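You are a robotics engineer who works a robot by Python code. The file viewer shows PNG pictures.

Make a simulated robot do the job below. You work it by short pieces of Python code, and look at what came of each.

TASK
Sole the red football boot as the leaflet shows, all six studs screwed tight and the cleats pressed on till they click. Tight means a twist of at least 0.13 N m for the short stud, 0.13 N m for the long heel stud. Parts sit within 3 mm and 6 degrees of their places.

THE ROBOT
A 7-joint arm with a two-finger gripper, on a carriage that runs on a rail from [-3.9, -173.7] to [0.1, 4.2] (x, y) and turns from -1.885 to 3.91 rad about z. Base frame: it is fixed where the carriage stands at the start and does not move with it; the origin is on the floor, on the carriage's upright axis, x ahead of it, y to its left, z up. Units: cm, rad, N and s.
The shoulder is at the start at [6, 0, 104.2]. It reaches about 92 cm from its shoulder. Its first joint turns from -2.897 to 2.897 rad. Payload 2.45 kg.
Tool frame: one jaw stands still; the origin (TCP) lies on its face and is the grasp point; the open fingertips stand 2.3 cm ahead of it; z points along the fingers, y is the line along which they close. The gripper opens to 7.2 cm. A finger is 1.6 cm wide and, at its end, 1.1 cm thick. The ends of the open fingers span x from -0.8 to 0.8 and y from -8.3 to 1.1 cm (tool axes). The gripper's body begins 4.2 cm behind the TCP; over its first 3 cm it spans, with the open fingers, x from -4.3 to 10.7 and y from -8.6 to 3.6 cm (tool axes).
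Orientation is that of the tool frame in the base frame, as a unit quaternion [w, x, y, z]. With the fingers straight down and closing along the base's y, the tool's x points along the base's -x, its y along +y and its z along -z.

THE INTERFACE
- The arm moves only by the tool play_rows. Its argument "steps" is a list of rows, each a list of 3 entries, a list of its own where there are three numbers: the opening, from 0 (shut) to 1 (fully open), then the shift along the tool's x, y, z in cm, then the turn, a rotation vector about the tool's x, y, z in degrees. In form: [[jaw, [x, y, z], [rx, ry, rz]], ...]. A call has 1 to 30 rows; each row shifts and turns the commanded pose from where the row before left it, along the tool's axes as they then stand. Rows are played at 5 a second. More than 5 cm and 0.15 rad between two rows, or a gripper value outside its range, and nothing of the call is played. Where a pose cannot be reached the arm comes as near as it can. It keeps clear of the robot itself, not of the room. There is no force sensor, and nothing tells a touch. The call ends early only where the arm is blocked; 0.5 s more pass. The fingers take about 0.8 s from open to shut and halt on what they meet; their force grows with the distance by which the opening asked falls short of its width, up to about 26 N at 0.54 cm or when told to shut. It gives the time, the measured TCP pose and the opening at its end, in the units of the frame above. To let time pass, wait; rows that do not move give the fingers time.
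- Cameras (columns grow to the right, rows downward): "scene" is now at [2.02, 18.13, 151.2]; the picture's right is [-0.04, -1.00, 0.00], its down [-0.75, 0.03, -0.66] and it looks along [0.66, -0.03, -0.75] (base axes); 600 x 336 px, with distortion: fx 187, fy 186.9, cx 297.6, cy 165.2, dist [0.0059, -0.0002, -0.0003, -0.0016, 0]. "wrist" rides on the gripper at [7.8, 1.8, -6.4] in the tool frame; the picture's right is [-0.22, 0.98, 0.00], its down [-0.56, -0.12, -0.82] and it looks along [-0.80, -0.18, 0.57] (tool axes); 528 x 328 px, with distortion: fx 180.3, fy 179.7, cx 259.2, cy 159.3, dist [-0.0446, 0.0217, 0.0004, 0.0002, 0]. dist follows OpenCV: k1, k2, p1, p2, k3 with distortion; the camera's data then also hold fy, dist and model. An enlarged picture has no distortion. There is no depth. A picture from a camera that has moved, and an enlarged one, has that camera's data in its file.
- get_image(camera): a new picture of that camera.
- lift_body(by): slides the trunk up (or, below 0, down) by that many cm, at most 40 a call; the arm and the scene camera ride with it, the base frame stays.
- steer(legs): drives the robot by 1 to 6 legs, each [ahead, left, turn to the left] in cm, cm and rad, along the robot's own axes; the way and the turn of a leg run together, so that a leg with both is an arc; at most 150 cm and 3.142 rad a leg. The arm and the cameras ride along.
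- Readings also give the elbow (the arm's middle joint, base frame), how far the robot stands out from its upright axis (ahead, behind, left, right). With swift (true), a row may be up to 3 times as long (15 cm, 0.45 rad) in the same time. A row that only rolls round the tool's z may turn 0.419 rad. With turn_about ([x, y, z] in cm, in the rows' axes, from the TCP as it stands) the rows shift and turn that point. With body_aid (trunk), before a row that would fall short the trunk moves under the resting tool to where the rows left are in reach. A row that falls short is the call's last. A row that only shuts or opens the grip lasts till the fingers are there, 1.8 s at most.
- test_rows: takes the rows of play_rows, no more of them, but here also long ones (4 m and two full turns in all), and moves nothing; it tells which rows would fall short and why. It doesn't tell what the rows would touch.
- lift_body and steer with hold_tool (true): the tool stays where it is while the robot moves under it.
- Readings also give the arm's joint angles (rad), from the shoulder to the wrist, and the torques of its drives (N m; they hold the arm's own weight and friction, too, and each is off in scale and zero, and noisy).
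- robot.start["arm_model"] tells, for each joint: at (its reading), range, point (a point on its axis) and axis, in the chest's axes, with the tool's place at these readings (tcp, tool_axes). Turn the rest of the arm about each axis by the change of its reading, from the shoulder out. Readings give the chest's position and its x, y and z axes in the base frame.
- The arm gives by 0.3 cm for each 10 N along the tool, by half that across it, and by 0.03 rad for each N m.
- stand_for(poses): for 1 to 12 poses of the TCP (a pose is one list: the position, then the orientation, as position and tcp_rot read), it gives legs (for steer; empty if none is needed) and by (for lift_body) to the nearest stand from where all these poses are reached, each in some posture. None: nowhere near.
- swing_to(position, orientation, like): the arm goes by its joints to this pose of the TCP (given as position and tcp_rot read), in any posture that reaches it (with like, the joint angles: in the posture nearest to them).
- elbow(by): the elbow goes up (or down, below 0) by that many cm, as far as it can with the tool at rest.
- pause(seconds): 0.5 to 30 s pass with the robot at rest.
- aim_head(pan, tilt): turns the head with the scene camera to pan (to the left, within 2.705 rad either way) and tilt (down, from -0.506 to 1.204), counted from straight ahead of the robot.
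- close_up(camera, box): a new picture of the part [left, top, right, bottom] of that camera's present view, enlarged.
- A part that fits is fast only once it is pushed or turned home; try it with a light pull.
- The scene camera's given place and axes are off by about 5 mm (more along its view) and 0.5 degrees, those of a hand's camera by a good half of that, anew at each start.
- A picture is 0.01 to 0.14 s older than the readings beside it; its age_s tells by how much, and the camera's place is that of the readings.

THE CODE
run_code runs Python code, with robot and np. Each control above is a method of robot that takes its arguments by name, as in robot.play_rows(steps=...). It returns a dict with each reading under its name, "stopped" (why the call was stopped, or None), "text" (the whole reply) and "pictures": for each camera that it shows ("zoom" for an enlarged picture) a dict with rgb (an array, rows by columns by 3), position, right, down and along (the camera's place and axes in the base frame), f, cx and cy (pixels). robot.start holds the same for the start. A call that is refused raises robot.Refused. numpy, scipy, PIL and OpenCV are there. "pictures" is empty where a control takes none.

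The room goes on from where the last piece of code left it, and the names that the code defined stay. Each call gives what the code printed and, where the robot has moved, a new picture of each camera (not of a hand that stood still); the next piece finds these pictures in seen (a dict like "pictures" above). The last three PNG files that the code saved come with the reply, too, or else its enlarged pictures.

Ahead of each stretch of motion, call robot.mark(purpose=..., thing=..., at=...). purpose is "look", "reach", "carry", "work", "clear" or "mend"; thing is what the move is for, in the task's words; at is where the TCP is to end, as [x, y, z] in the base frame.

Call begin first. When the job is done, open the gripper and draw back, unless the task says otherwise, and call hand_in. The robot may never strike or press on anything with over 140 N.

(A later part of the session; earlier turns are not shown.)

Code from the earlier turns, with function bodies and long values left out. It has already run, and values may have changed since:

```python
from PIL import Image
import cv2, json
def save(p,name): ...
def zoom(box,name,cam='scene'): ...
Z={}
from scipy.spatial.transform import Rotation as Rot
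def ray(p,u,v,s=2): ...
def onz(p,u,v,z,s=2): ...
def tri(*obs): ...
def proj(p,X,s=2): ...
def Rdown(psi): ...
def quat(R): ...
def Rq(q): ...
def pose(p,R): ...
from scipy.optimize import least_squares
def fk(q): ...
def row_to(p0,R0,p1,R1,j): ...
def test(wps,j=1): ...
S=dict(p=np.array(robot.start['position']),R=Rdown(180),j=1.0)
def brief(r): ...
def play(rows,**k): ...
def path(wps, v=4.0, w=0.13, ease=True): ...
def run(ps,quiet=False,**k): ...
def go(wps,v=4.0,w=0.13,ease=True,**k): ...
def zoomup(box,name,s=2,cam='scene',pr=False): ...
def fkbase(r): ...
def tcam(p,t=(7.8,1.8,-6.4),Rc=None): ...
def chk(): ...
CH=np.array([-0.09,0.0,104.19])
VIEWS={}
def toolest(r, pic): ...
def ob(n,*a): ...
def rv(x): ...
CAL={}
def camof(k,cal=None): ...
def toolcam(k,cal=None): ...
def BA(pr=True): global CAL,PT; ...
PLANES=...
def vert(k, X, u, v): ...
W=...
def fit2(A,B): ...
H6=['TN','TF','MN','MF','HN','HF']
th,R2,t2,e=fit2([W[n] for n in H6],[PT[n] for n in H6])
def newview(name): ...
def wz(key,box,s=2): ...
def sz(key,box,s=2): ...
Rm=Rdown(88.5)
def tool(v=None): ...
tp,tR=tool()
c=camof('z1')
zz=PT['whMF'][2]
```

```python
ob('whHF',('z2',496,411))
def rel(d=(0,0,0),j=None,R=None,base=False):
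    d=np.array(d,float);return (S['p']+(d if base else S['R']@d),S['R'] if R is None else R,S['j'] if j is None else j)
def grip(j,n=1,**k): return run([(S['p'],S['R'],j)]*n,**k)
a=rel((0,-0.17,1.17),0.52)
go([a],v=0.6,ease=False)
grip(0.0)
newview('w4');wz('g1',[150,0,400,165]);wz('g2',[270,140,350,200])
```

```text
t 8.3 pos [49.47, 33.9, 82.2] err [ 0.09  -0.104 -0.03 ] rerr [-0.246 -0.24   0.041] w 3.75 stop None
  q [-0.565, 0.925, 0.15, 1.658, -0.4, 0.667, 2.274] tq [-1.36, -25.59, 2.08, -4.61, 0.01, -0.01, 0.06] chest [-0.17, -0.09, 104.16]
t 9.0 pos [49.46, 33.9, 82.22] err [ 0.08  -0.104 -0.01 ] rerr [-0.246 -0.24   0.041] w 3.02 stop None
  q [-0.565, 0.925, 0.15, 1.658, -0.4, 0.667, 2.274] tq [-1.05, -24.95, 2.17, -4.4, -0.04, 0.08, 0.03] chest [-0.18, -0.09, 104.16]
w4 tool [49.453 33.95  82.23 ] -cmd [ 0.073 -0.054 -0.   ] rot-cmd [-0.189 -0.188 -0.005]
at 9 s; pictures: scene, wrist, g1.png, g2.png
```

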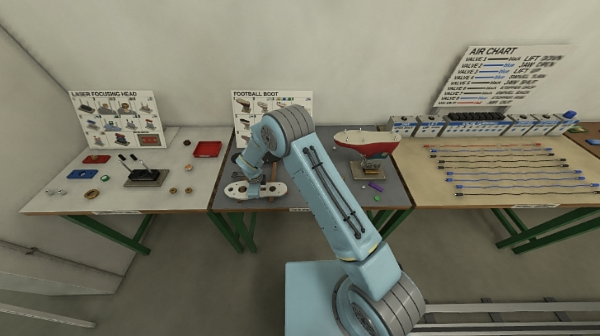

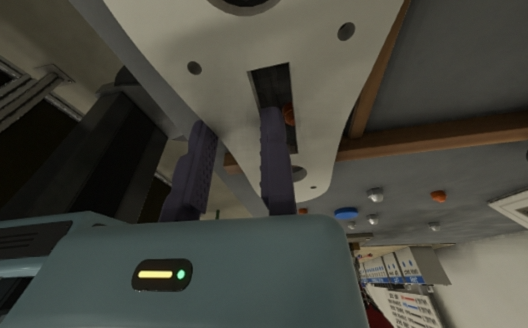

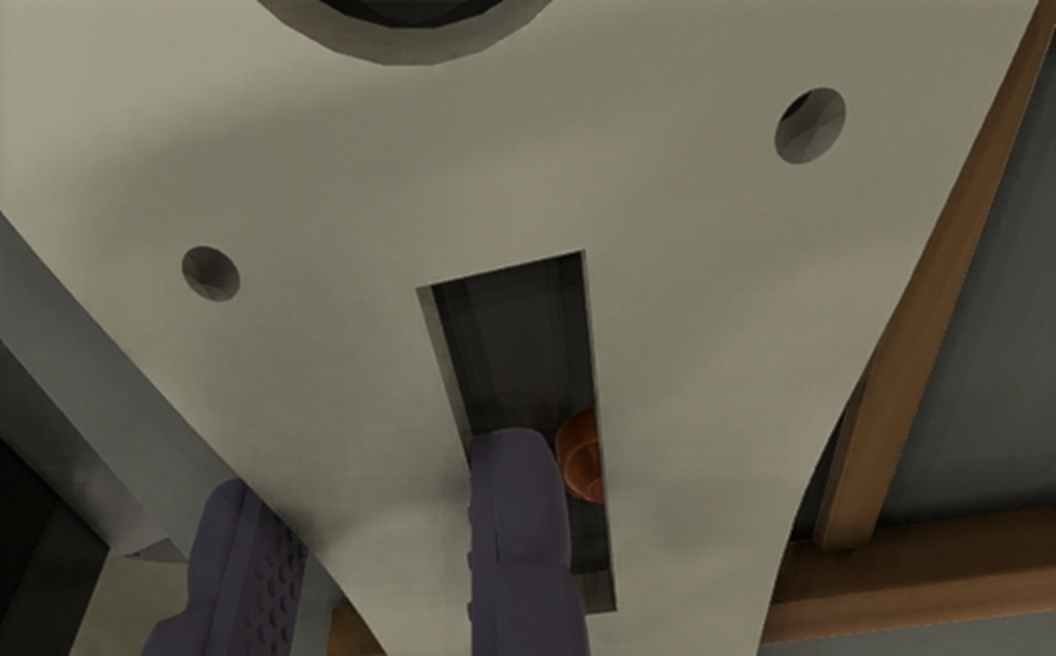

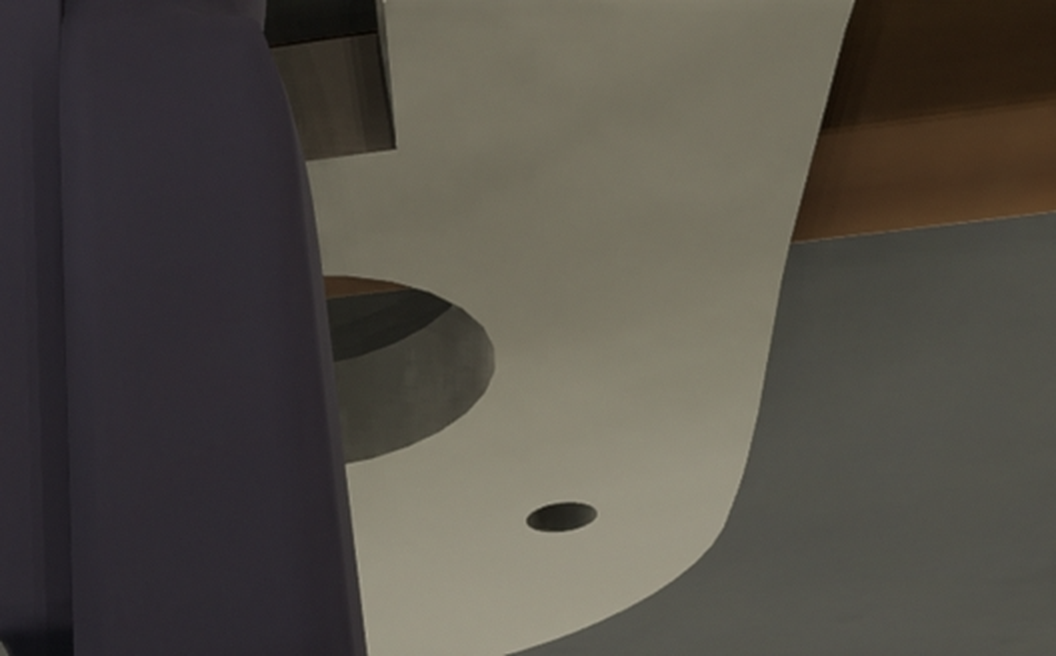

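```python
robot.mark(purpose='carry',thing='white midsole',at=[60.2,-14.9,103.0])
go([rel((0,0,-1.5))],v=1.0,ease=False,quiet=True)
go([([50,33,91],Rm,0),([52,20,106],Rm,0),([53.5,5,108.5],Rm,0),([55.5,-12,107.5],Rm,0)],v=3.5)
newview('w5');wz('h1',[150,0,400,165]);wz('h2',[270,140,400,220]);wz('h3',[330,0,528,150])
```

```text
t 14.1 pos [55.48, -11.89, 107.52] err [-0.02  0.11  0.02] rerr [-0.246 -0.24   0.041] w 3.02 stop None
  q [0.304, 0.45, 0.094, 1.662, -0.382, 1.21, 1.072] tq [-0.82, -19.8, 1.15, -6.41, -0.06, -0.03, 0.03] chest [-0.18, -0.09, 104.14]
w5 tool [ 55.419 -11.926 107.523] -cmd [-0.081  0.074  0.023] rot-cmd [-0.175 -0.114 -0.053]
at 14 s; pictures: scene, wrist, h1.png, h2.png, h3.png
```

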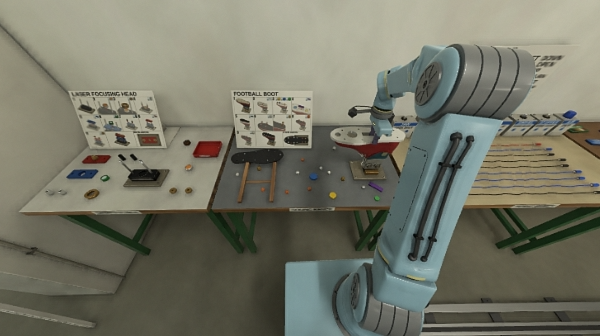

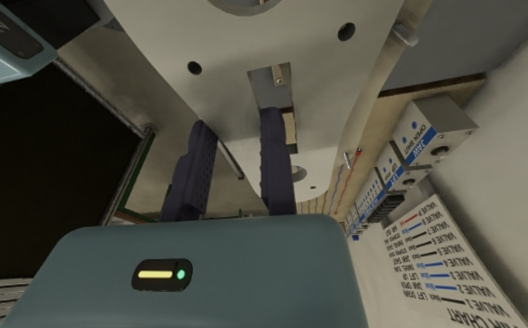

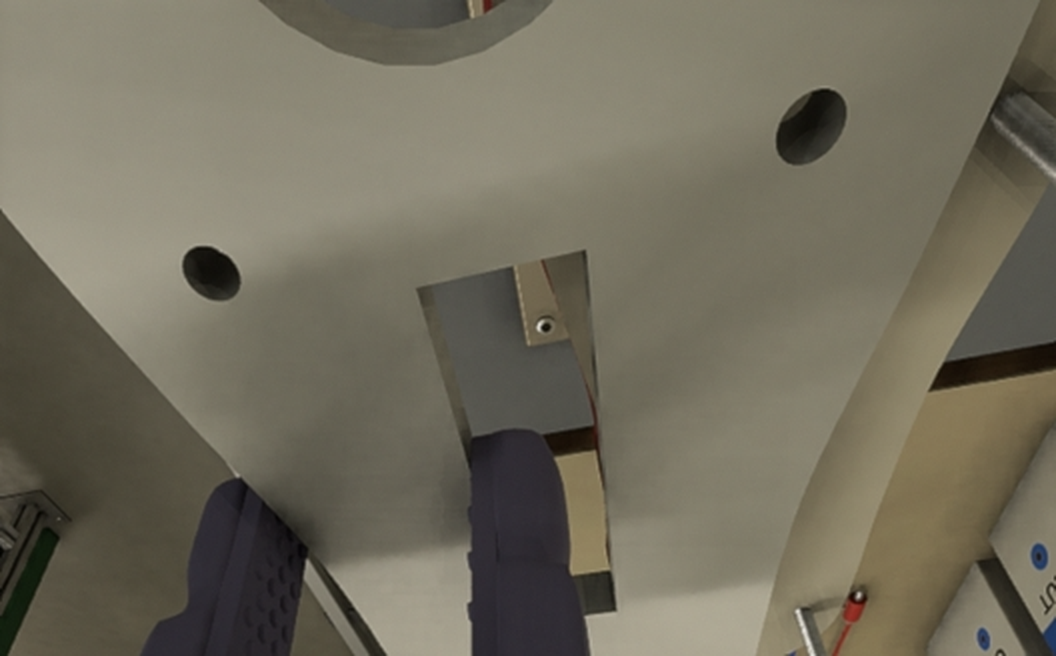

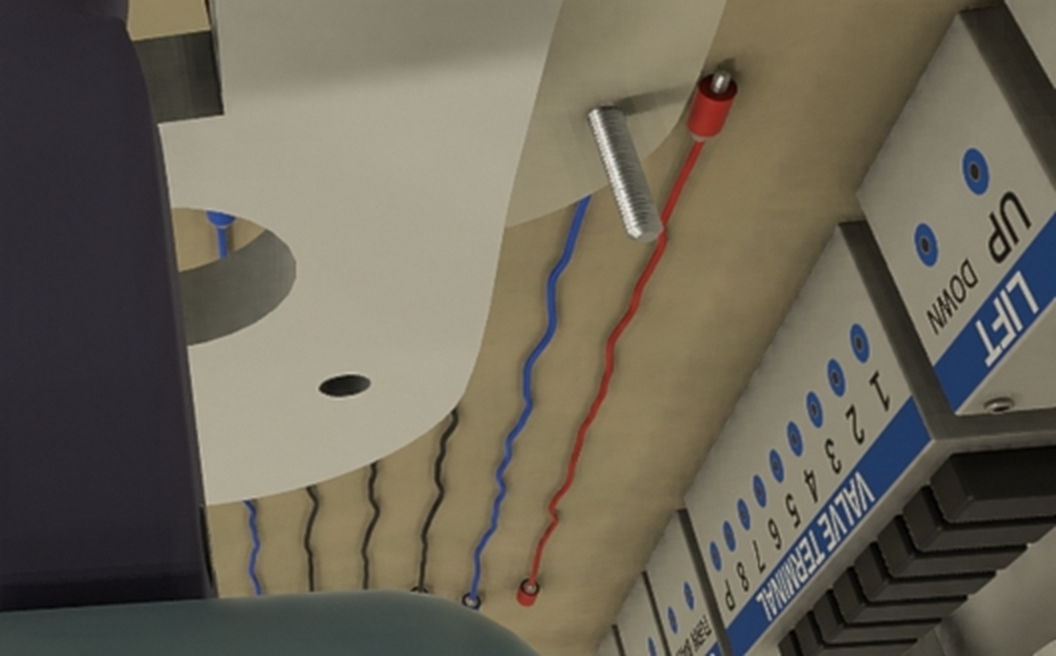

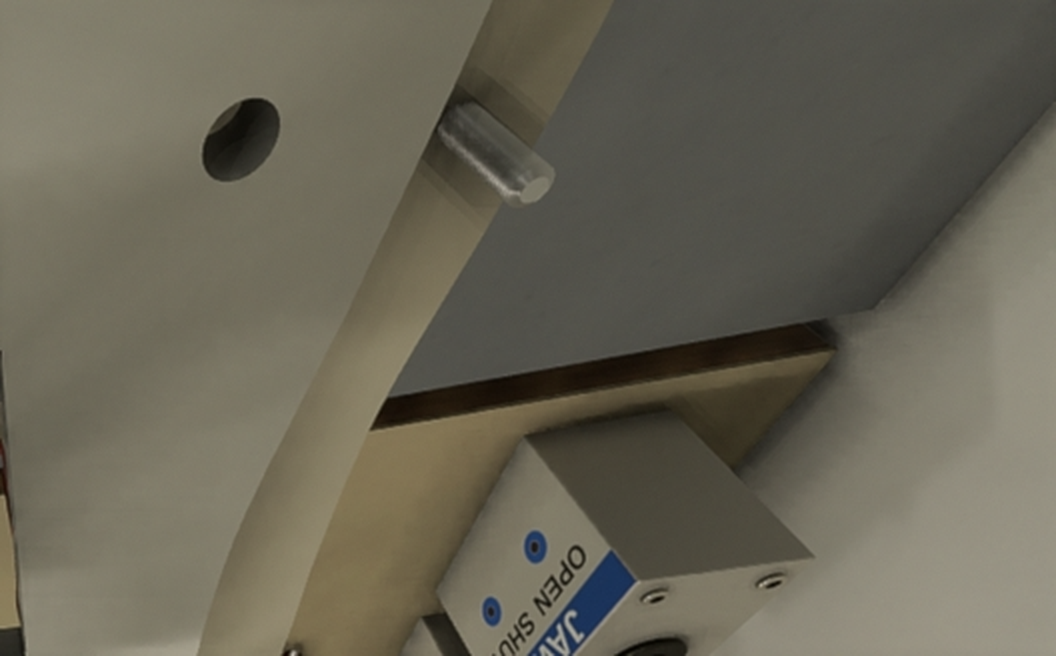

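```python
ob('MF',('h3',535,190));ob('HF',('h2',647,235));ob('sc2',('h1',545,326))
BA(False);print(CAL['tc'],CAL['v']['w5'],[(n,PT[n]) for n in H6])
def pnp(model,obs,x0,tf=True):
    # model: name->3D; obs: (name,pic,u,v); gives pose of the model in the tool frame
    def res(x): return np.concatenate([proj(toolcam(k) if tf else camof(k),rv(x[3:])@x0[1]@model[n]+x0[0]+x[:3])-[u,v] for n,k,u,v in obs])
    s=least_squares(res,np.zeros(6));print('pnp res',s.fun.round(1));return x0[0]+s.x[:3],rv(s.x[3:])@x0[1]
zz=PT['whMF'][2]
WM={n:PT[n].copy() for n in ['whHF','slot1','slot2','slot3','slot4','whMF','whMN']}
for n,(u,v) in dict(TF=(283,206),TN=(246,354),HN=(934,330),g=(193,281),b=(378,278),y=(836,272)).items(): WM['wh'+n]=onz(camof('a'),u,v,zz)
tp,tR=tool('w4')
pw,Rw=pnp(WM,[('whMF','h1',811,126),('whMN','h1',211,273),('slot1','h1',586,250),('slot4','h1',416,289),('slot2','h1',617,611),('whHF','h2',345,385),('whMF','h3',241,139)],(-tR.T@tp,tR.T))
Ht={n:Rw@WM['wh'+n]+pw for n in H6};print(Ht)
def kabsch(A,B):
    A=np.array(A);B=np.array(B);U,_,Vt=np.linalg.svd((B-B.mean(0)).T@(A-A.mean(0)));R=U@np.diag([1,1,np.linalg.det(U@Vt)])@Vt
    t=B.mean(0)-R@A.mean(0);return t,R,A@R.T+t-B
tt,Rt,e=kabsch([Ht[n] for n in H6],[[*PT[n][:2],100.6+.92] for n in H6]);print(tt,np.degrees(Rot.from_matrix(Rt@Rm.T).as_rotvec()));print(e)
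tp,tR=tool();print('now',tp,np.degrees(Rot.from_matrix(tR@Rm.T).as_rotvec()))
sz('t1',[222,150,310,208])
```

```text
[ 7.519  1.582 -6.09 ] [-0.019  0.01  -0.013 -0.     0.     0.   ] [('TN', array([ 58.775,  -4.062, 102.796])), ('TF', array([ 64.014,  -4.192, 102.794])), ('MN', array([ 58.097, -10.56 , 102.788])), ('MF', array([ 64.341, -10.742, 102.787])), ('HN', array([ 58.759, -23.907, 102.801])), ('HF', array([ 63.014, -24.03 , 102.779]))]
pnp res [ 0.2  0.1 -0.   0.4 -0.6  0.4  0.7 -0.9 -0.8  0.4  0.2 -0.1  0.1 -0.2]
{'TN': array([10.696, -1.559,  1.512]), 'TF': array([10.669,  3.629,  1.536]), 'MN': array([ 4.208, -2.061,  1.533]), 'MF': array([4.21 , 4.128, 1.562]), 'HN': array([-9.085, -1.071,  1.588]), 'HF': array([-9.091,  3.145,  1.604])}
[ 60.075 -14.817 103.078] [-0.216 -0.253  0.028]
[[ 0.023 -0.028  0.001]
 [-0.03  -0.058 -0.   ]
 [ 0.033 -0.004  0.001]
 [-0.024  0.022 -0.001]
 [ 0.02   0.029 -0.001]
 [-0.022  0.039  0.002]]
now [ 55.399 -11.915 107.51 ] [-0.192 -0.101 -0.044]
at 14 s; pictures: t1.png
```

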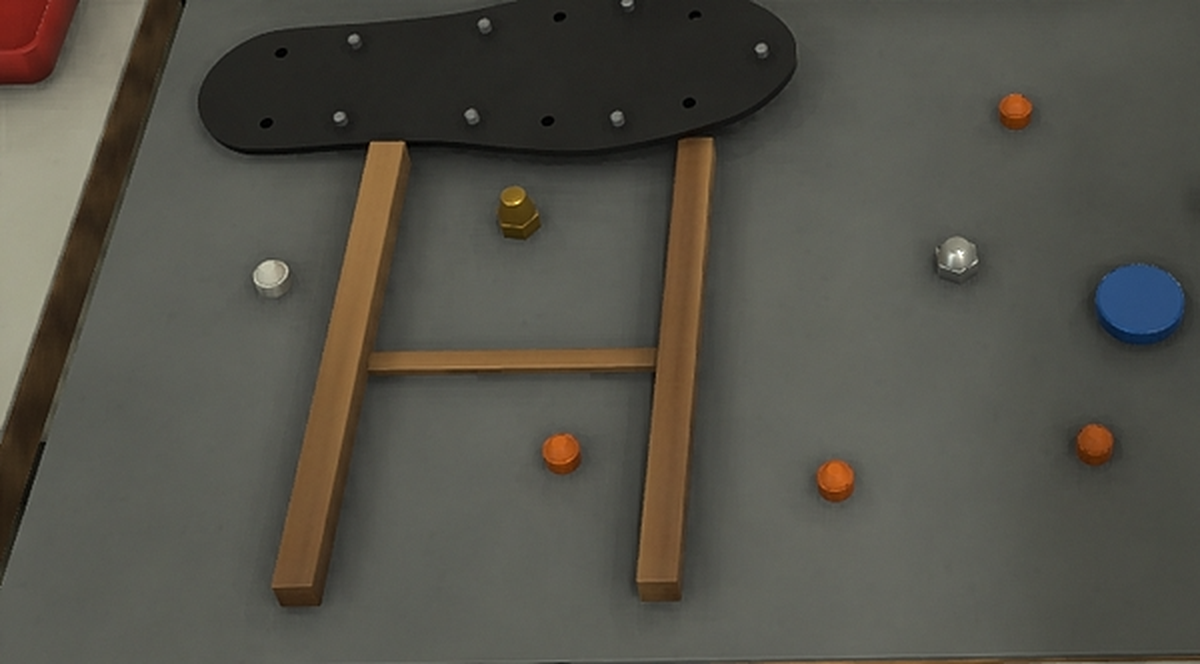

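```python
def fkc(r=None):
    r=r or S['r'];p,R,_=fk(r['joint angles']);return p+CH,R
def anchor():
    tp,tR=tool();pf,Rf=fkc();S['dp']=tp-pf;S['dR']=tR@Rf.T;S['dread']=tp-np.array(S['r']['position'])
def est():
    pf,Rf=fkc();return pf+S['dp'],S['dR']@Rf
anchor();print(S['dp'],S['dread'])
off=tool()[0]-S['p']
Rpl=rv(np.radians([0,-0.12,0.07]))@Rm
go([(np.array([60.075,-14.817,106.3])-off,Rpl,0),(np.array([60.075,-14.817,105.6])-off,Rpl,0)],v=2)
p,R=est();print(p,np.array(S['r']['position'])+S['dread'],np.degrees(Rot.from_matrix(R@Rt.T).as_rotvec()))
sz('t2',[328,120,406,164])
```

```text
[ 0.061  0.028 -0.056] [-0.081 -0.025 -0.01 ]
t 15.5 pos [60.36, -15.0, 105.67] err [ 0.184 -0.098  0.08 ] rerr [-0.244  0.042 -0.191] w 3.02 stop None
  q [0.318, 0.593, 0.077, 1.464, -0.405, 1.274, 1.014] tq [-1.3, -23.12, 1.33, -6.58, -0.09, 0.07, 0.09] chest [-0.16, -0.09, 104.14]
[ 60.284 -14.993 105.792] [ 60.279 -15.025 105.66 ] [-0.041  0.025 -0.063]
at 15 s; pictures: scene, wrist, t2.png
```

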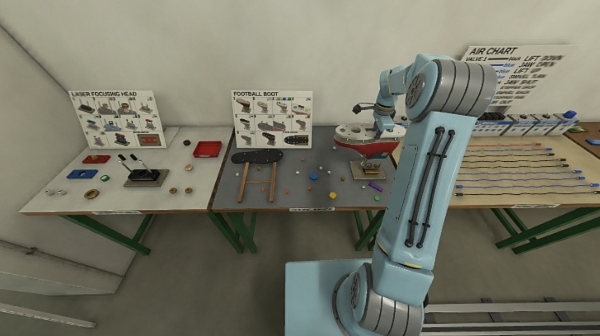

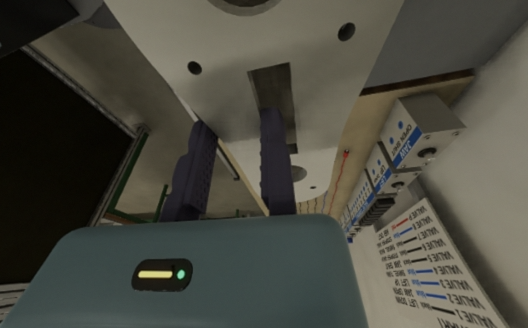

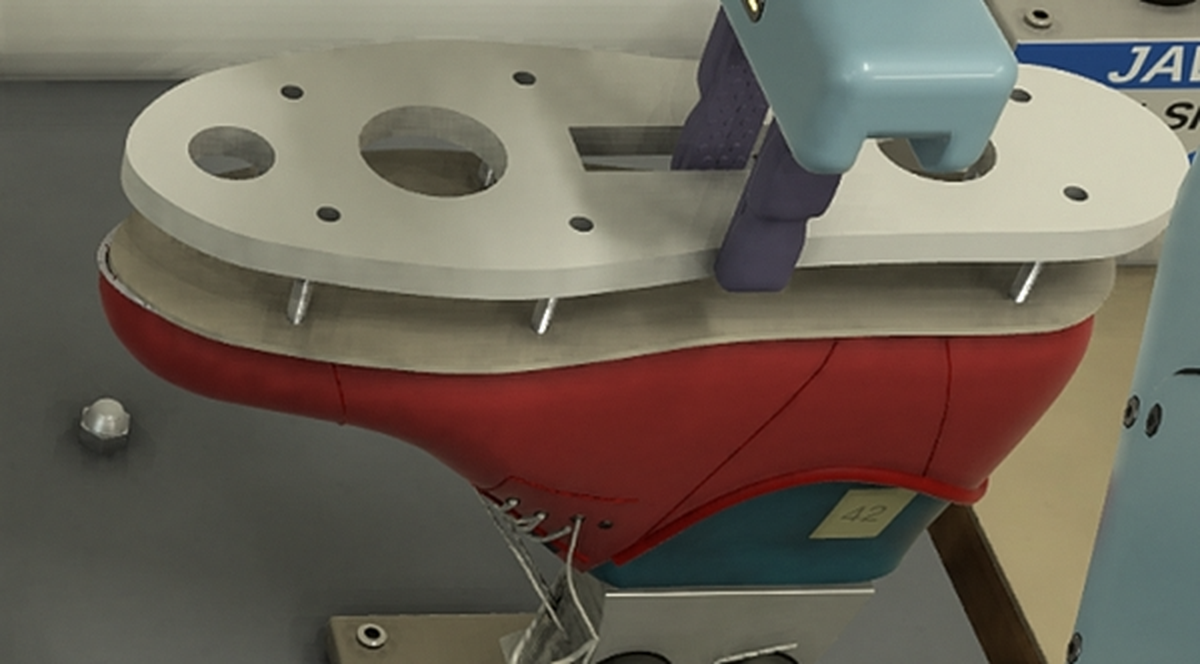

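```python
newview('w6');wz('h4',[330,60,480,230])
for zt in (104.1,104.2):
  for n,(u,v) in dict(TN=(329,214),TF=(292,92),MN=(581,224),MF=(524,78),HN=(1076,193)).items(): print(zt,n,onz(camof('t2'),u,v,zt)[:2]-PT[n][:2])
```

```text
w6 tool [ 60.318 -15.019 105.762] -cmd [ 0.142 -0.117  0.173] rot-cmd [-0.208  0.01  -0.199]
104.1 TN [ 0.157 -0.274]
104.1 TF [ 0.116 -0.279]
104.1 MN [ 0.148 -0.253]
104.1 MF [ 0.133 -0.244]
104.1 HN [ 0.174 -0.288]
104.2 TN [ 0.037 -0.227]
104.2 TF [-0.014 -0.232]
104.2 MN [ 0.03  -0.192]
104.2 MF [ 0.002 -0.183]
104.2 HN [ 0.054 -0.199]
at 15 s; pictures: h4.png
```

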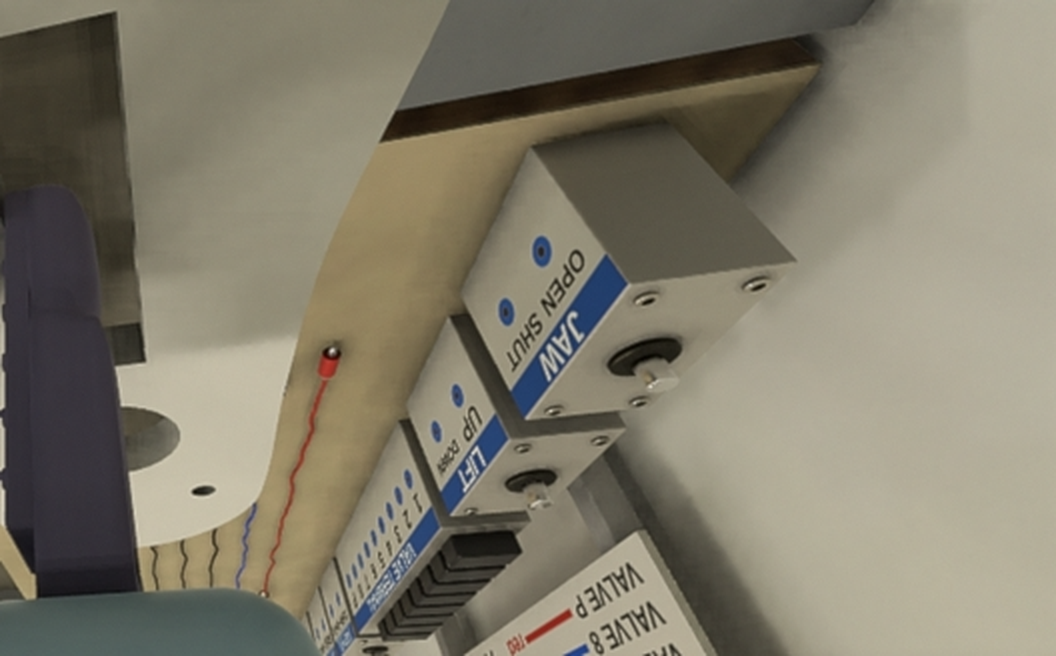

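```python
go([rel((-0.15,0.21,-0.2),base=True)],ease=False,quiet=True)
p,R=est();print(p,np.array(S['r']['position'])+S['dread']);brief(S['r'])
sz('t3',[328,120,406,164])
```

```text
[ 60.11  -14.695 105.363] [ 60.039 -14.805 105.52 ]
t 16.0 pos [60.12, -14.78, 105.53] err [ 0.094 -0.088  0.14 ] rerr [-0.246 -0.12  -0.029] w 3.02 stop None
  q [0.314, 0.592, 0.077, 1.48, -0.4, 1.258, 1.023] tq [-1.3, -22.81, 1.36, -6.54, -0.05, 0.02, 0.08] chest [-0.18, -0.09, 104.14]
at 16 s; pictures: scene, wrist, t3.png
```

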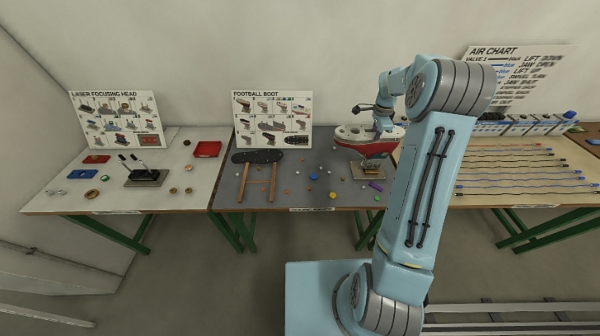

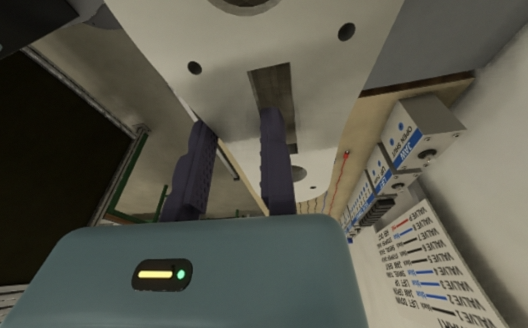

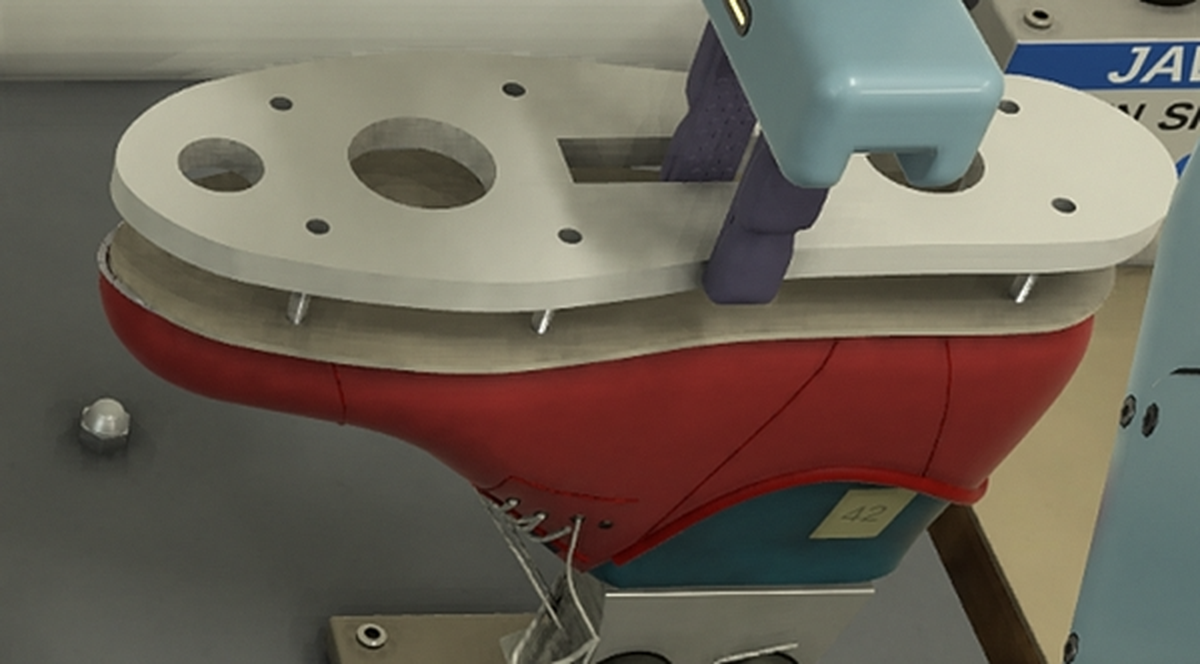

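```python
for n,(u,v) in dict(TN=(318,227),TF=(281,103),MN=(570,236),MF=(513,89),HN=(1064,205)).items(): print(n,onz(camof('t3'),u,v,103.92)[:2]-PT[n][:2])
robot.mark(purpose='carry',thing='white midsole',at=[60.05,-14.8,103.05])
r=go([rel((0,0,-0.9),base=True)],v=0.3,ease=False)
if r['position'][2]-S['p'][2]<0.32:
    r=go([rel((0,0,-1.45),base=True)],v=0.4,ease=False)
sz('t4',[328,120,406,164])
```

```text
TN [-0.139  0.045]
TF [-0.122  0.04 ]
MN [-0.106  0.06 ]
MF [-0.107  0.08 ]
HN [-0.084  0.063]
t 17.1 pos [60.15, -14.73, 104.69] err [ 0.124 -0.038  0.2  ] rerr [-0.244  0.042 -0.029] w 3.02 stop None
  q [0.314, 0.599, 0.077, 1.491, -0.393, 1.236, 1.03] tq [-1.24, -22.57, 1.27, -6.5, -0.03, -0.01, 0.11] chest [-0.18, -0.09, 104.14]
t 18.3 pos [60.12, -14.77, 103.18] err [ 0.094 -0.078  0.14 ] rerr [-0.246 -0.12  -0.029] w 3.02 stop None
  q [0.314, 0.613, 0.075, 1.511, -0.379, 1.192, 1.044] tq [-1.21, -22.35, 1.23, -6.32, -0.03, -0.02, 0.1] chest [-0.18, -0.09, 104.14]
at 18 s; pictures: scene, wrist, t4.png
```

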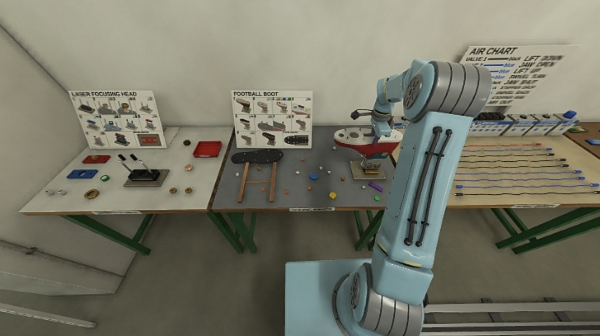

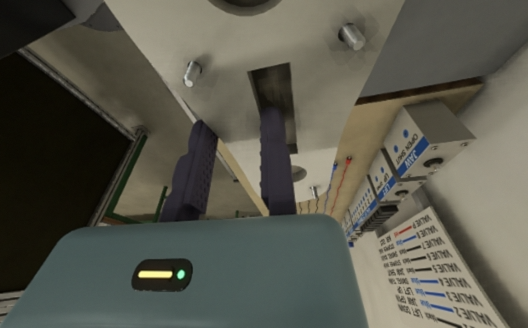

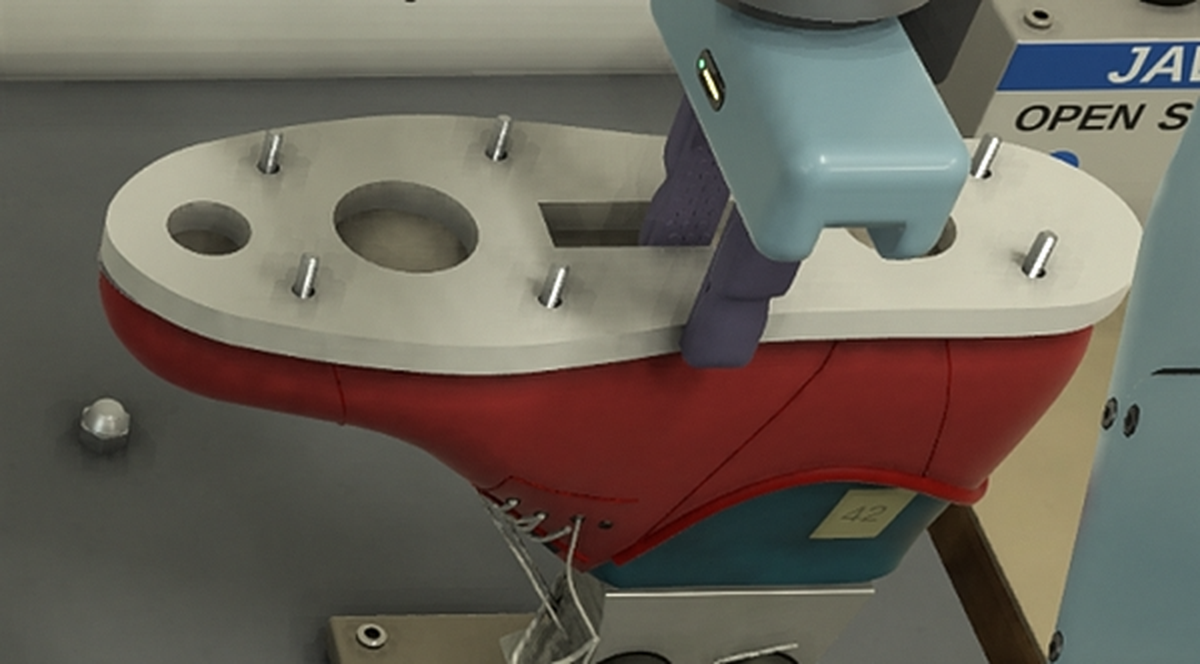

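```python
r=go([rel((0,0,-0.25),base=True)],v=0.3,ease=False)
newview('w7');wz('i1',[150,0,400,165]);wz('i2',[270,140,400,220]);sz('t5',[328,120,406,164])
```

```text
t 18.6 pos [60.11, -14.77, 103.18] err [ 0.084 -0.078  0.39 ] rerr [-0.326 -0.038 -0.029] w 3.02 stop None
  q [0.312, 0.614, 0.073, 1.511, -0.379, 1.192, 1.044] tq [-2.12, -18.11, 1.68, -4.56, 0.1, 0.34, 0.06] chest [-0.21, -0.1, 104.16]
w7 tool [ 60.085 -14.762 103.228] -cmd [ 0.059 -0.07   0.438] rot-cmd [-0.239 -0.023 -0.038]
at 19 s; pictures: scene, wrist, i1.png, i2.png, t5.png
```

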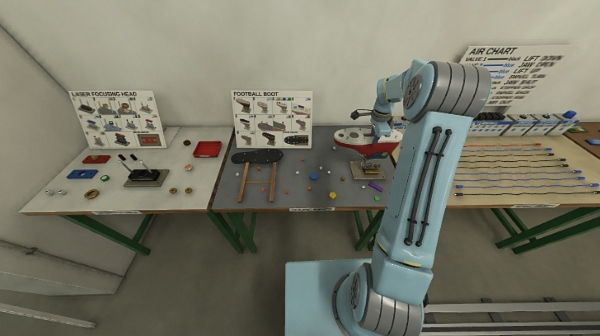

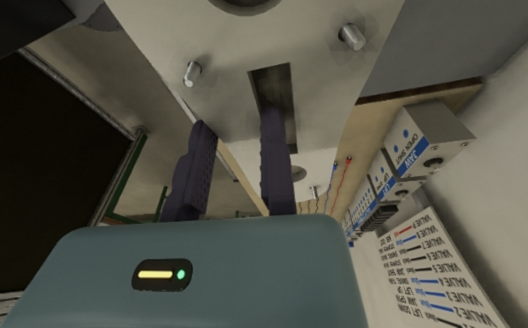

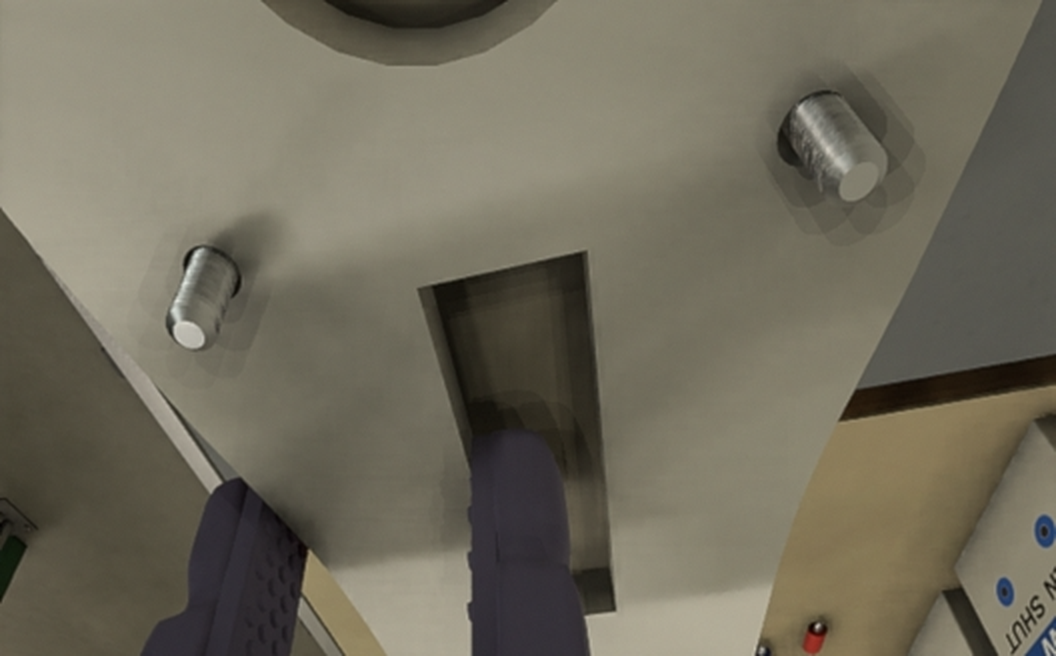

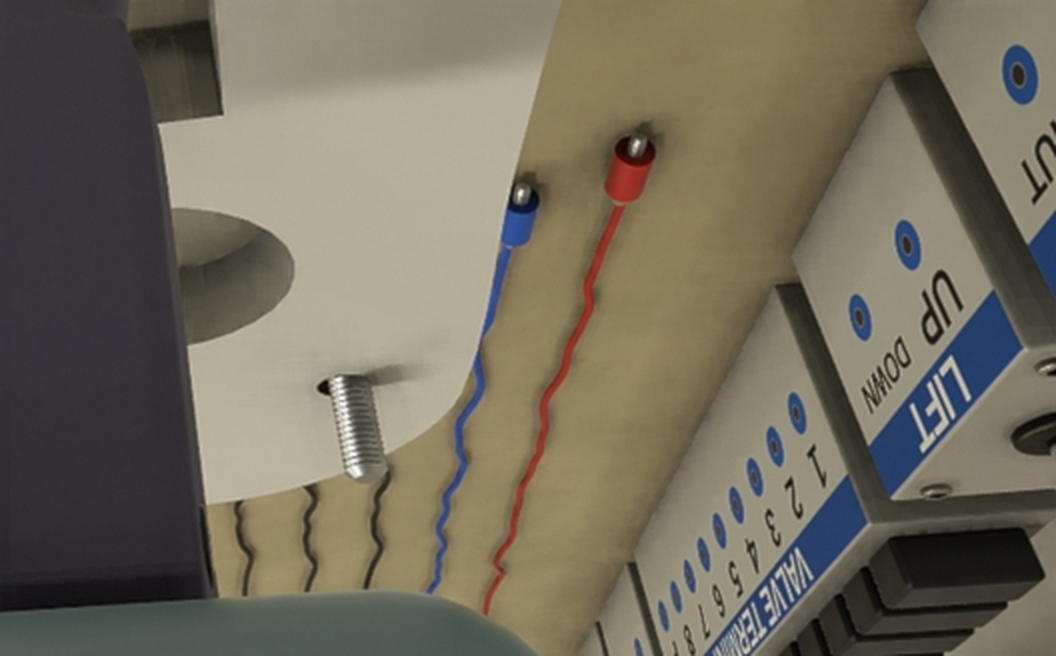

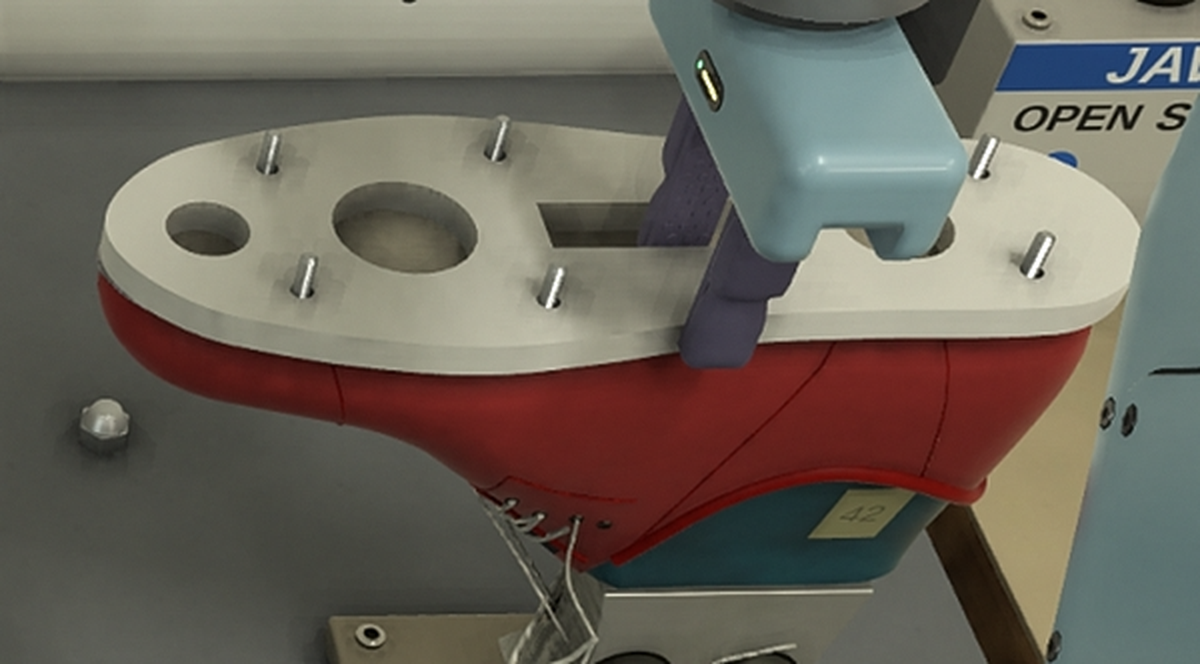

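```python
ob('MF',('i1',859,181));ob('MN',('i1',188,335));ob('HF',('i2',367,474))
BA(False);print(CAL['tc'],CAL['v']['w7'],[(n,PT[n]) for n in H6])
tp,tR=tool('w7')
pw,Rw=pnp(WM,[('whMF','i1',813,127),('whMN','i1',212,273),('slot1','i1',587,251),('slot4','i1',417,289),('slot2','i1',616,611),('whHF','i2',343,385)],(pw,Rw))
MS={n:tR@(Rw@WM[n]+pw)+tp for n in WM};print(MS)
for n,(u,v) in dict(g=(207,229),b=(405,227),s1=(537,204),s4=(552,247)).items(): print(n,onz(camof('t5'),u,v,MS['whb'][2]))
sz('arm1',[335,40,495,160]);sz('arm2',[340,55,420,140])
for k,pts in dict(e=[(107,487),(201,480),(728,530),(804,524)],c=[(518,370),(598,366)]).items():
    q=[onz(camof(k),u,v,78.92) for u,v in pts];print([np.linalg.norm(q[i]-q[i+1]) for i in range(0,len(q),2)])
```

```text
[ 7.499  1.562 -6.064] [-0.028 -0.037 -0.023 -0.    -0.    -0.   ] [('TN', array([ 58.775,  -4.063, 102.784])), ('TF', array([ 64.014,  -4.189, 102.782])), ('MN', array([ 58.1  , -10.568, 102.778])), ('MF', array([ 64.344, -10.727, 102.777])), ('HN', array([ 58.773, -23.896, 102.79 ])), ('HF', array([ 63.023, -24.01 , 102.769]))]
pnp res [-0.1  0.3 -0.4  0.2 -0.3 -0.   0.7 -0.7 -0.1  0.7  0.1 -0.2]
{'whHF': array([ 62.94 , -24.001, 101.617]), 'slot1': array([ 62.114, -11.345, 101.625]), 'slot2': array([ 61.927, -18.005, 101.622]), 'slot3': array([ 60.063, -17.957, 101.623]), 'slot4': array([ 60.241, -11.287, 101.63 ]), 'whMF': array([ 64.293, -10.732, 101.617]), 'whMN': array([ 58.106, -10.562, 101.637]), 'whTF': array([ 63.974,  -4.262, 101.622]), 'whTN': array([ 58.788,  -4.09 , 101.638]), 'whHN': array([ 58.726, -23.878, 101.626]), 'whg': array([ 61.387,  -2.08 , 101.631]), 'whb': array([ 61.252,  -7.499, 101.628]), 'why': array([ 60.866, -20.948, 101.622])}
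g [ 61.389  -2.019 101.628]
b [ 61.242  -7.455 101.628]
s1 [ 62.06  -11.33  101.628]
s4 [ 60.237 -11.247 101.628]
[np.float64(3.1239314284682544), np.float64(2.5264144815676097)]
[np.float64(3.8740103236780783)]
at 19 s; pictures: arm1.png, arm2.png
```

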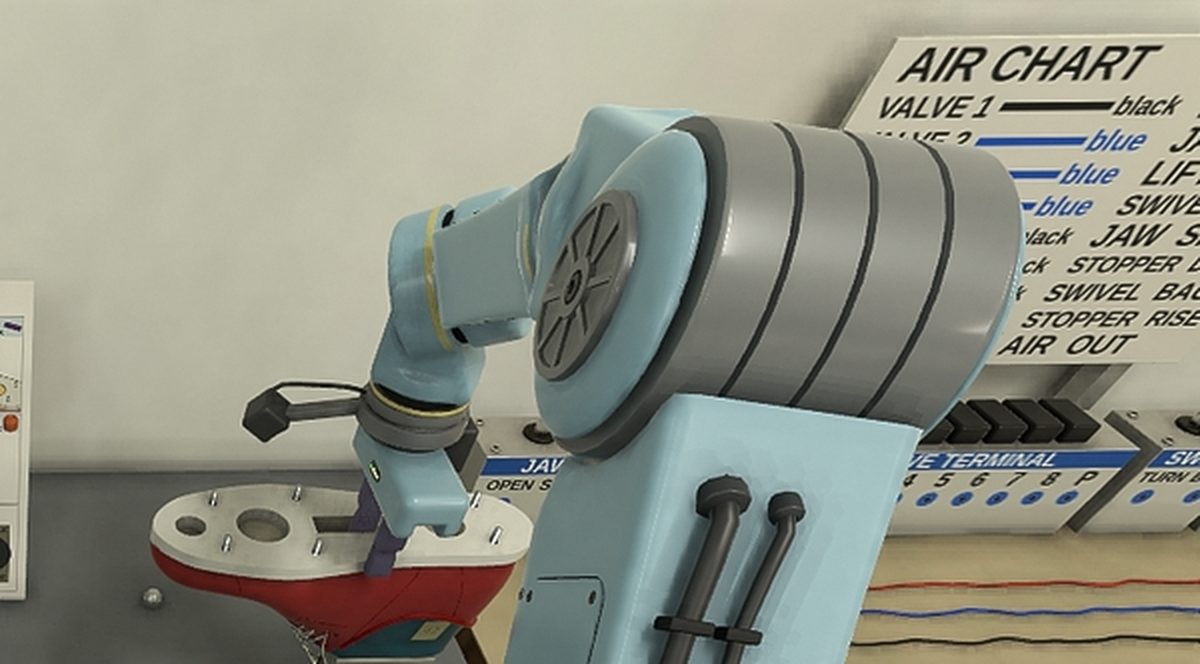

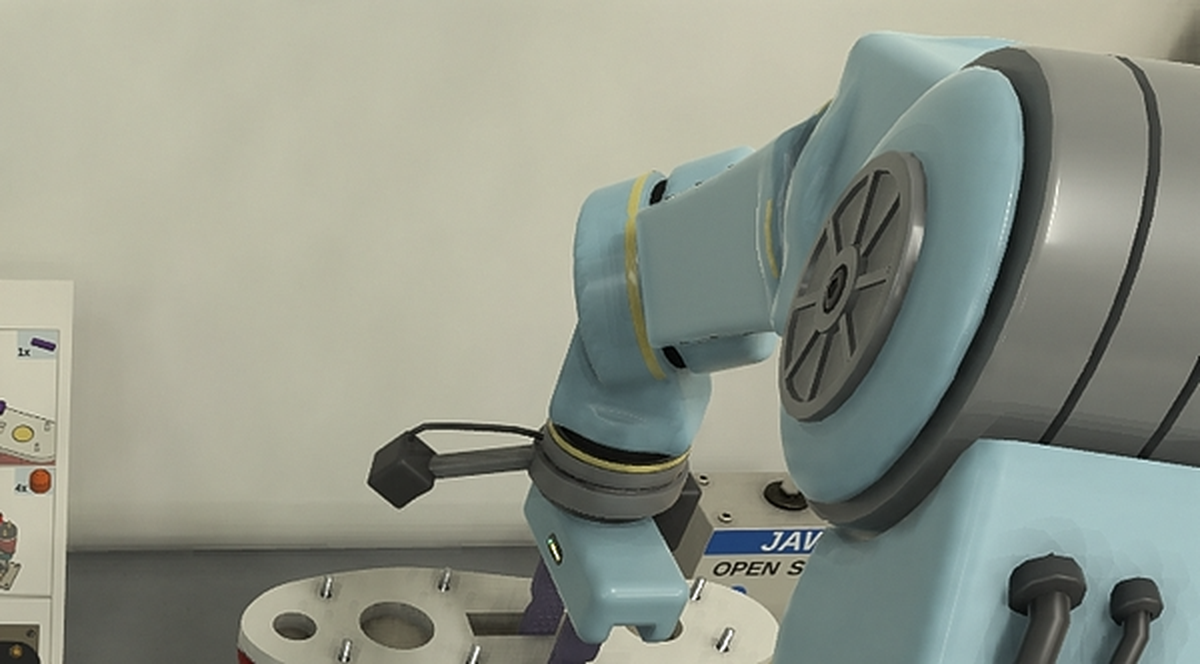

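```python
robot.mark(purpose='clear',thing='white midsole',at=[60.1,-14.7,107])
run([rel((0,0,0.25),j=0.52,base=True)]*2,quiet=True)
go([rel((0.12,0,0.4),j=0.54,base=True),rel((0.12,0,4),j=0.56,base=True)],v=2,quiet=True)
robot.mark(purpose='reach',thing='yellow disc',at=[48.6,0.6,80.7])
go([([52,-8,108],Rm,0.58),([48.6,-1,100],Rm,0.6),([48.65,0.6,90],Rm,0.6),([48.65,0.6,83],Rm,0.6)])
newview('w8');wz('k',[170,20,350,140])
```

```text
t 23.4 pos [48.76, 0.69, 83.16] err [0.11 0.09 0.16] rerr [ 0.242 -0.084 -0.121] w 4.31 stop None
  q [0.028, 0.745, 0.054, 2.124, -0.208, 0.316, 1.653] tq [-1.37, -20.08, 1.13, -2.19, -0.05, -0.02, 0.12] chest [-0.19, -0.09, 104.15]
w8 tool [48.74   0.651 83.121] -cmd [0.09  0.051 0.121] rot-cmd [ 0.108 -0.065 -0.022]
at 23 s; pictures: scene, wrist, k.png
```

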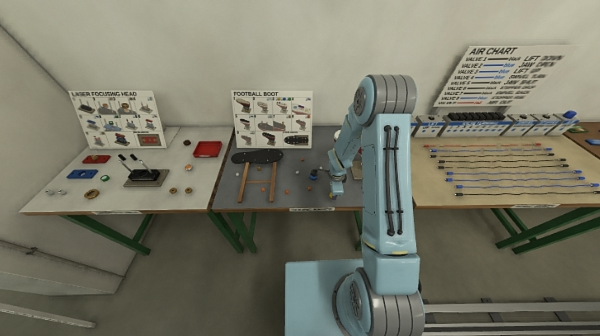

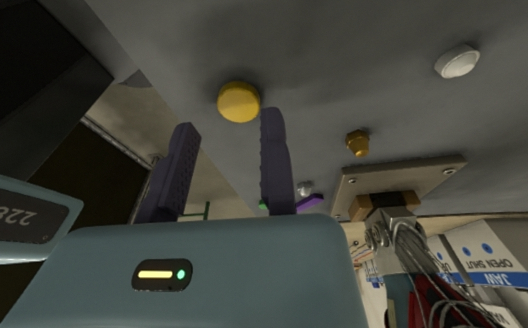

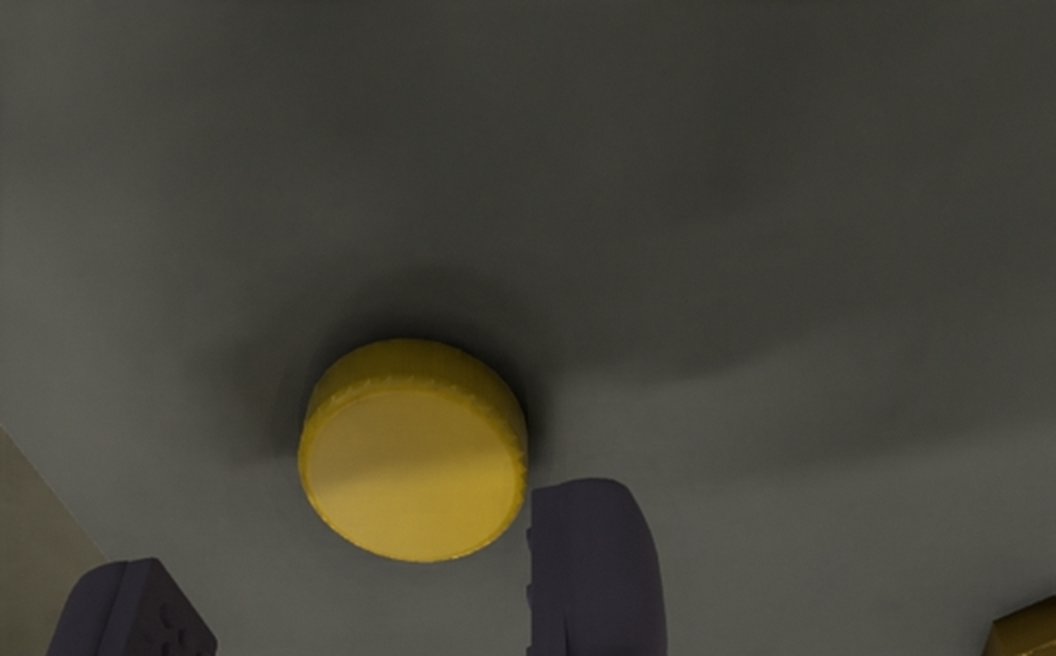

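```python
from scipy.spatial import ConvexHull
from scipy import ndimage as ndi
def big(k): return cv2.resize(np.asarray(Z[k]['rgb']).astype(np.uint8),None,fx=2,fy=2,interpolation=cv2.INTER_CUBIC)
HUE=dict(yellow=(15,35,120),gold=(12,32,110),blue=(95,120,110),green=(45,80,90),purple=(125,150,125),orange=(0,16,130))
def contour(k,col,seed):
    im=cv2.GaussianBlur(big(k),(0,0),1.0);h=cv2.cvtColor(im,cv2.COLOR_RGB2HSV);a,b,s=HUE[col]
    m=(h[...,0]>=a)&(h[...,0]<=b)&(h[...,1]>s+20)
    m=ndi.binary_fill_holes(ndi.binary_opening(m,iterations=2));lab,n=ndi.label(m)
    cs=ndi.center_of_mass(m,lab,range(1,n+1));ar=ndi.sum(m,lab,range(1,n+1))
    i=min((j for j in range(n) if ar[j]>200),key=lambda j:np.hypot(cs[j][1]-seed[0],cs[j][0]-seed[1]))+1
    c=max(cv2.findContours((lab==i).astype(np.uint8),cv2.RETR_EXTERNAL,cv2.CHAIN_APPROX_NONE)[0],key=len)[:,0].astype(float)
    hull=c[ConvexHull(c).vertices];eq=ConvexHull(c).equations;d=(c@eq[:,:2].T+eq[:,2]).max(1)
    return c[d>-2.0][::3]
def solid(prof,n=48,ph=0):
    a=np.linspace(0,2*np.pi,n,endpoint=False)+ph
    return np.concatenate([np.stack([r*np.cos(a),r*np.sin(a),np.full(n,z)],1) for r,z in prof])
def hulld(uv,pts):
    eq=ConvexHull(uv).equations;return (pts@eq[:,:2].T+eq[:,2]).max(1)
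def draw(k,uvs=(),pts=(),name='ov.png',lines=(),crop=None):
    im=big(k).copy()
    for uv in uvs: cv2.polylines(im,[np.round(uv[ConvexHull(uv).vertices]*8).astype(np.int32)],True,(255,0,255),1,cv2.LINE_AA,3)
    for uv in lines: cv2.polylines(im,[np.round(uv*8).astype(np.int32)],False,(0,255,255),1,cv2.LINE_AA,3)
    for p in pts: cv2.circle(im,(int(round(p[0])),int(round(p[1]))),1,(0,255,0),-1)
    if crop: im=im[crop[1]:crop[3],crop[0]:crop[2]]
    Image.fromarray(im).save(name)
def discprof(r,h): return [(r-.06,0),(r,.06),(r,h-.06),(r-.06,h)]
c=camof('k');pts=contour('k','yellow',(410,450))
for fixz in (78.0,78.1):
    s=least_squares(lambda x:hulld(proj(c,solid(discprof(x[2],x[3]))+[x[0],x[1],fixz]),pts),[47,.6,1.5,.9],loss='soft_l1');print(fixz,s.x,np.std(s.fun))
draw('k',[proj(c,solid(discprof(*s.x[2:]))+[s.x[0],s.x[1],fixz])],pts,crop=(250,300,700,620))
```

```text
78.0 [47.012  0.449  1.507  0.9  ] 0.9280724087394507
78.1 [47.043  0.518  1.493  0.893] 0.9280724028880224
at 23 s; pictures: ov.png
```

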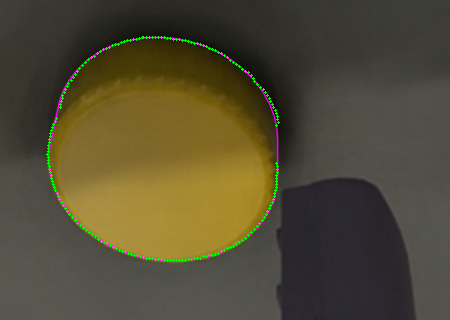

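```python
TZ=78.05
def tgt(p,R=None,j=None):
    # command that brings the true TCP (as of the last view) to p
    return (np.array(p,float)-(tool()[0]-S['vcmd']),S['R'] if R is None else R,S['j'] if j is None else j)
_nv=newview
def newview(name=None):
    name=name or 'w%d'%len(VIEWS);_nv(name);S['vcmd']=S['p'].copy();S['vR']=S['R'].copy()
S['vcmd']=S['p'].copy()
g=np.array([47.03,0.48,TZ+0.42+2.3])+1.6*Rm[:,1]
go([tgt(g,j=0.53)],v=1.0,quiet=True);grip(0)
robot.mark(purpose='carry',thing='yellow disc',at=[62.4,-21,104])
go([rel((0,0,-3)),([48.6,0.5,100],Rm,0),([52,-6,107],Rm,0),([60,-18.5,107],Rm,0),([62.3,-19.3,106],Rm,0)])
newview();wz('k',[150,40,350,200])
```

```text
t 25.5 pos [48.44, 0.32, 80.94] err [-0.1   -0.067  0.291] rerr [ 0.16  -0.164 -0.121] w 2.84 stop None
  q [0.028, 0.796, 0.042, 2.126, -0.194, 0.255, 1.662] tq [-1.25, -20.58, 1.24, -2.19, -0.1, 0.06, 0.06] chest [-0.18, -0.09, 104.15]
t 28.6 pos [62.4, -19.45, 106.34] err [ 0.1  -0.15  0.34] rerr [ 0.16  -0.164 -0.121] w 2.84 stop None
  q [0.372, 0.677, 0.066, 1.292, -0.436, 1.388, 0.899] tq [-1.33, -24.27, 1.46, -6.71, -0.05, -0.01, 0.1] chest [-0.19, -0.09, 104.15]
w9 tool [ 62.403 -19.547 106.244] -cmd [ 0.103 -0.247  0.244] rot-cmd [ 0.097 -0.069 -0.059]
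at 29 s; pictures: scene, wrist, k.png
```

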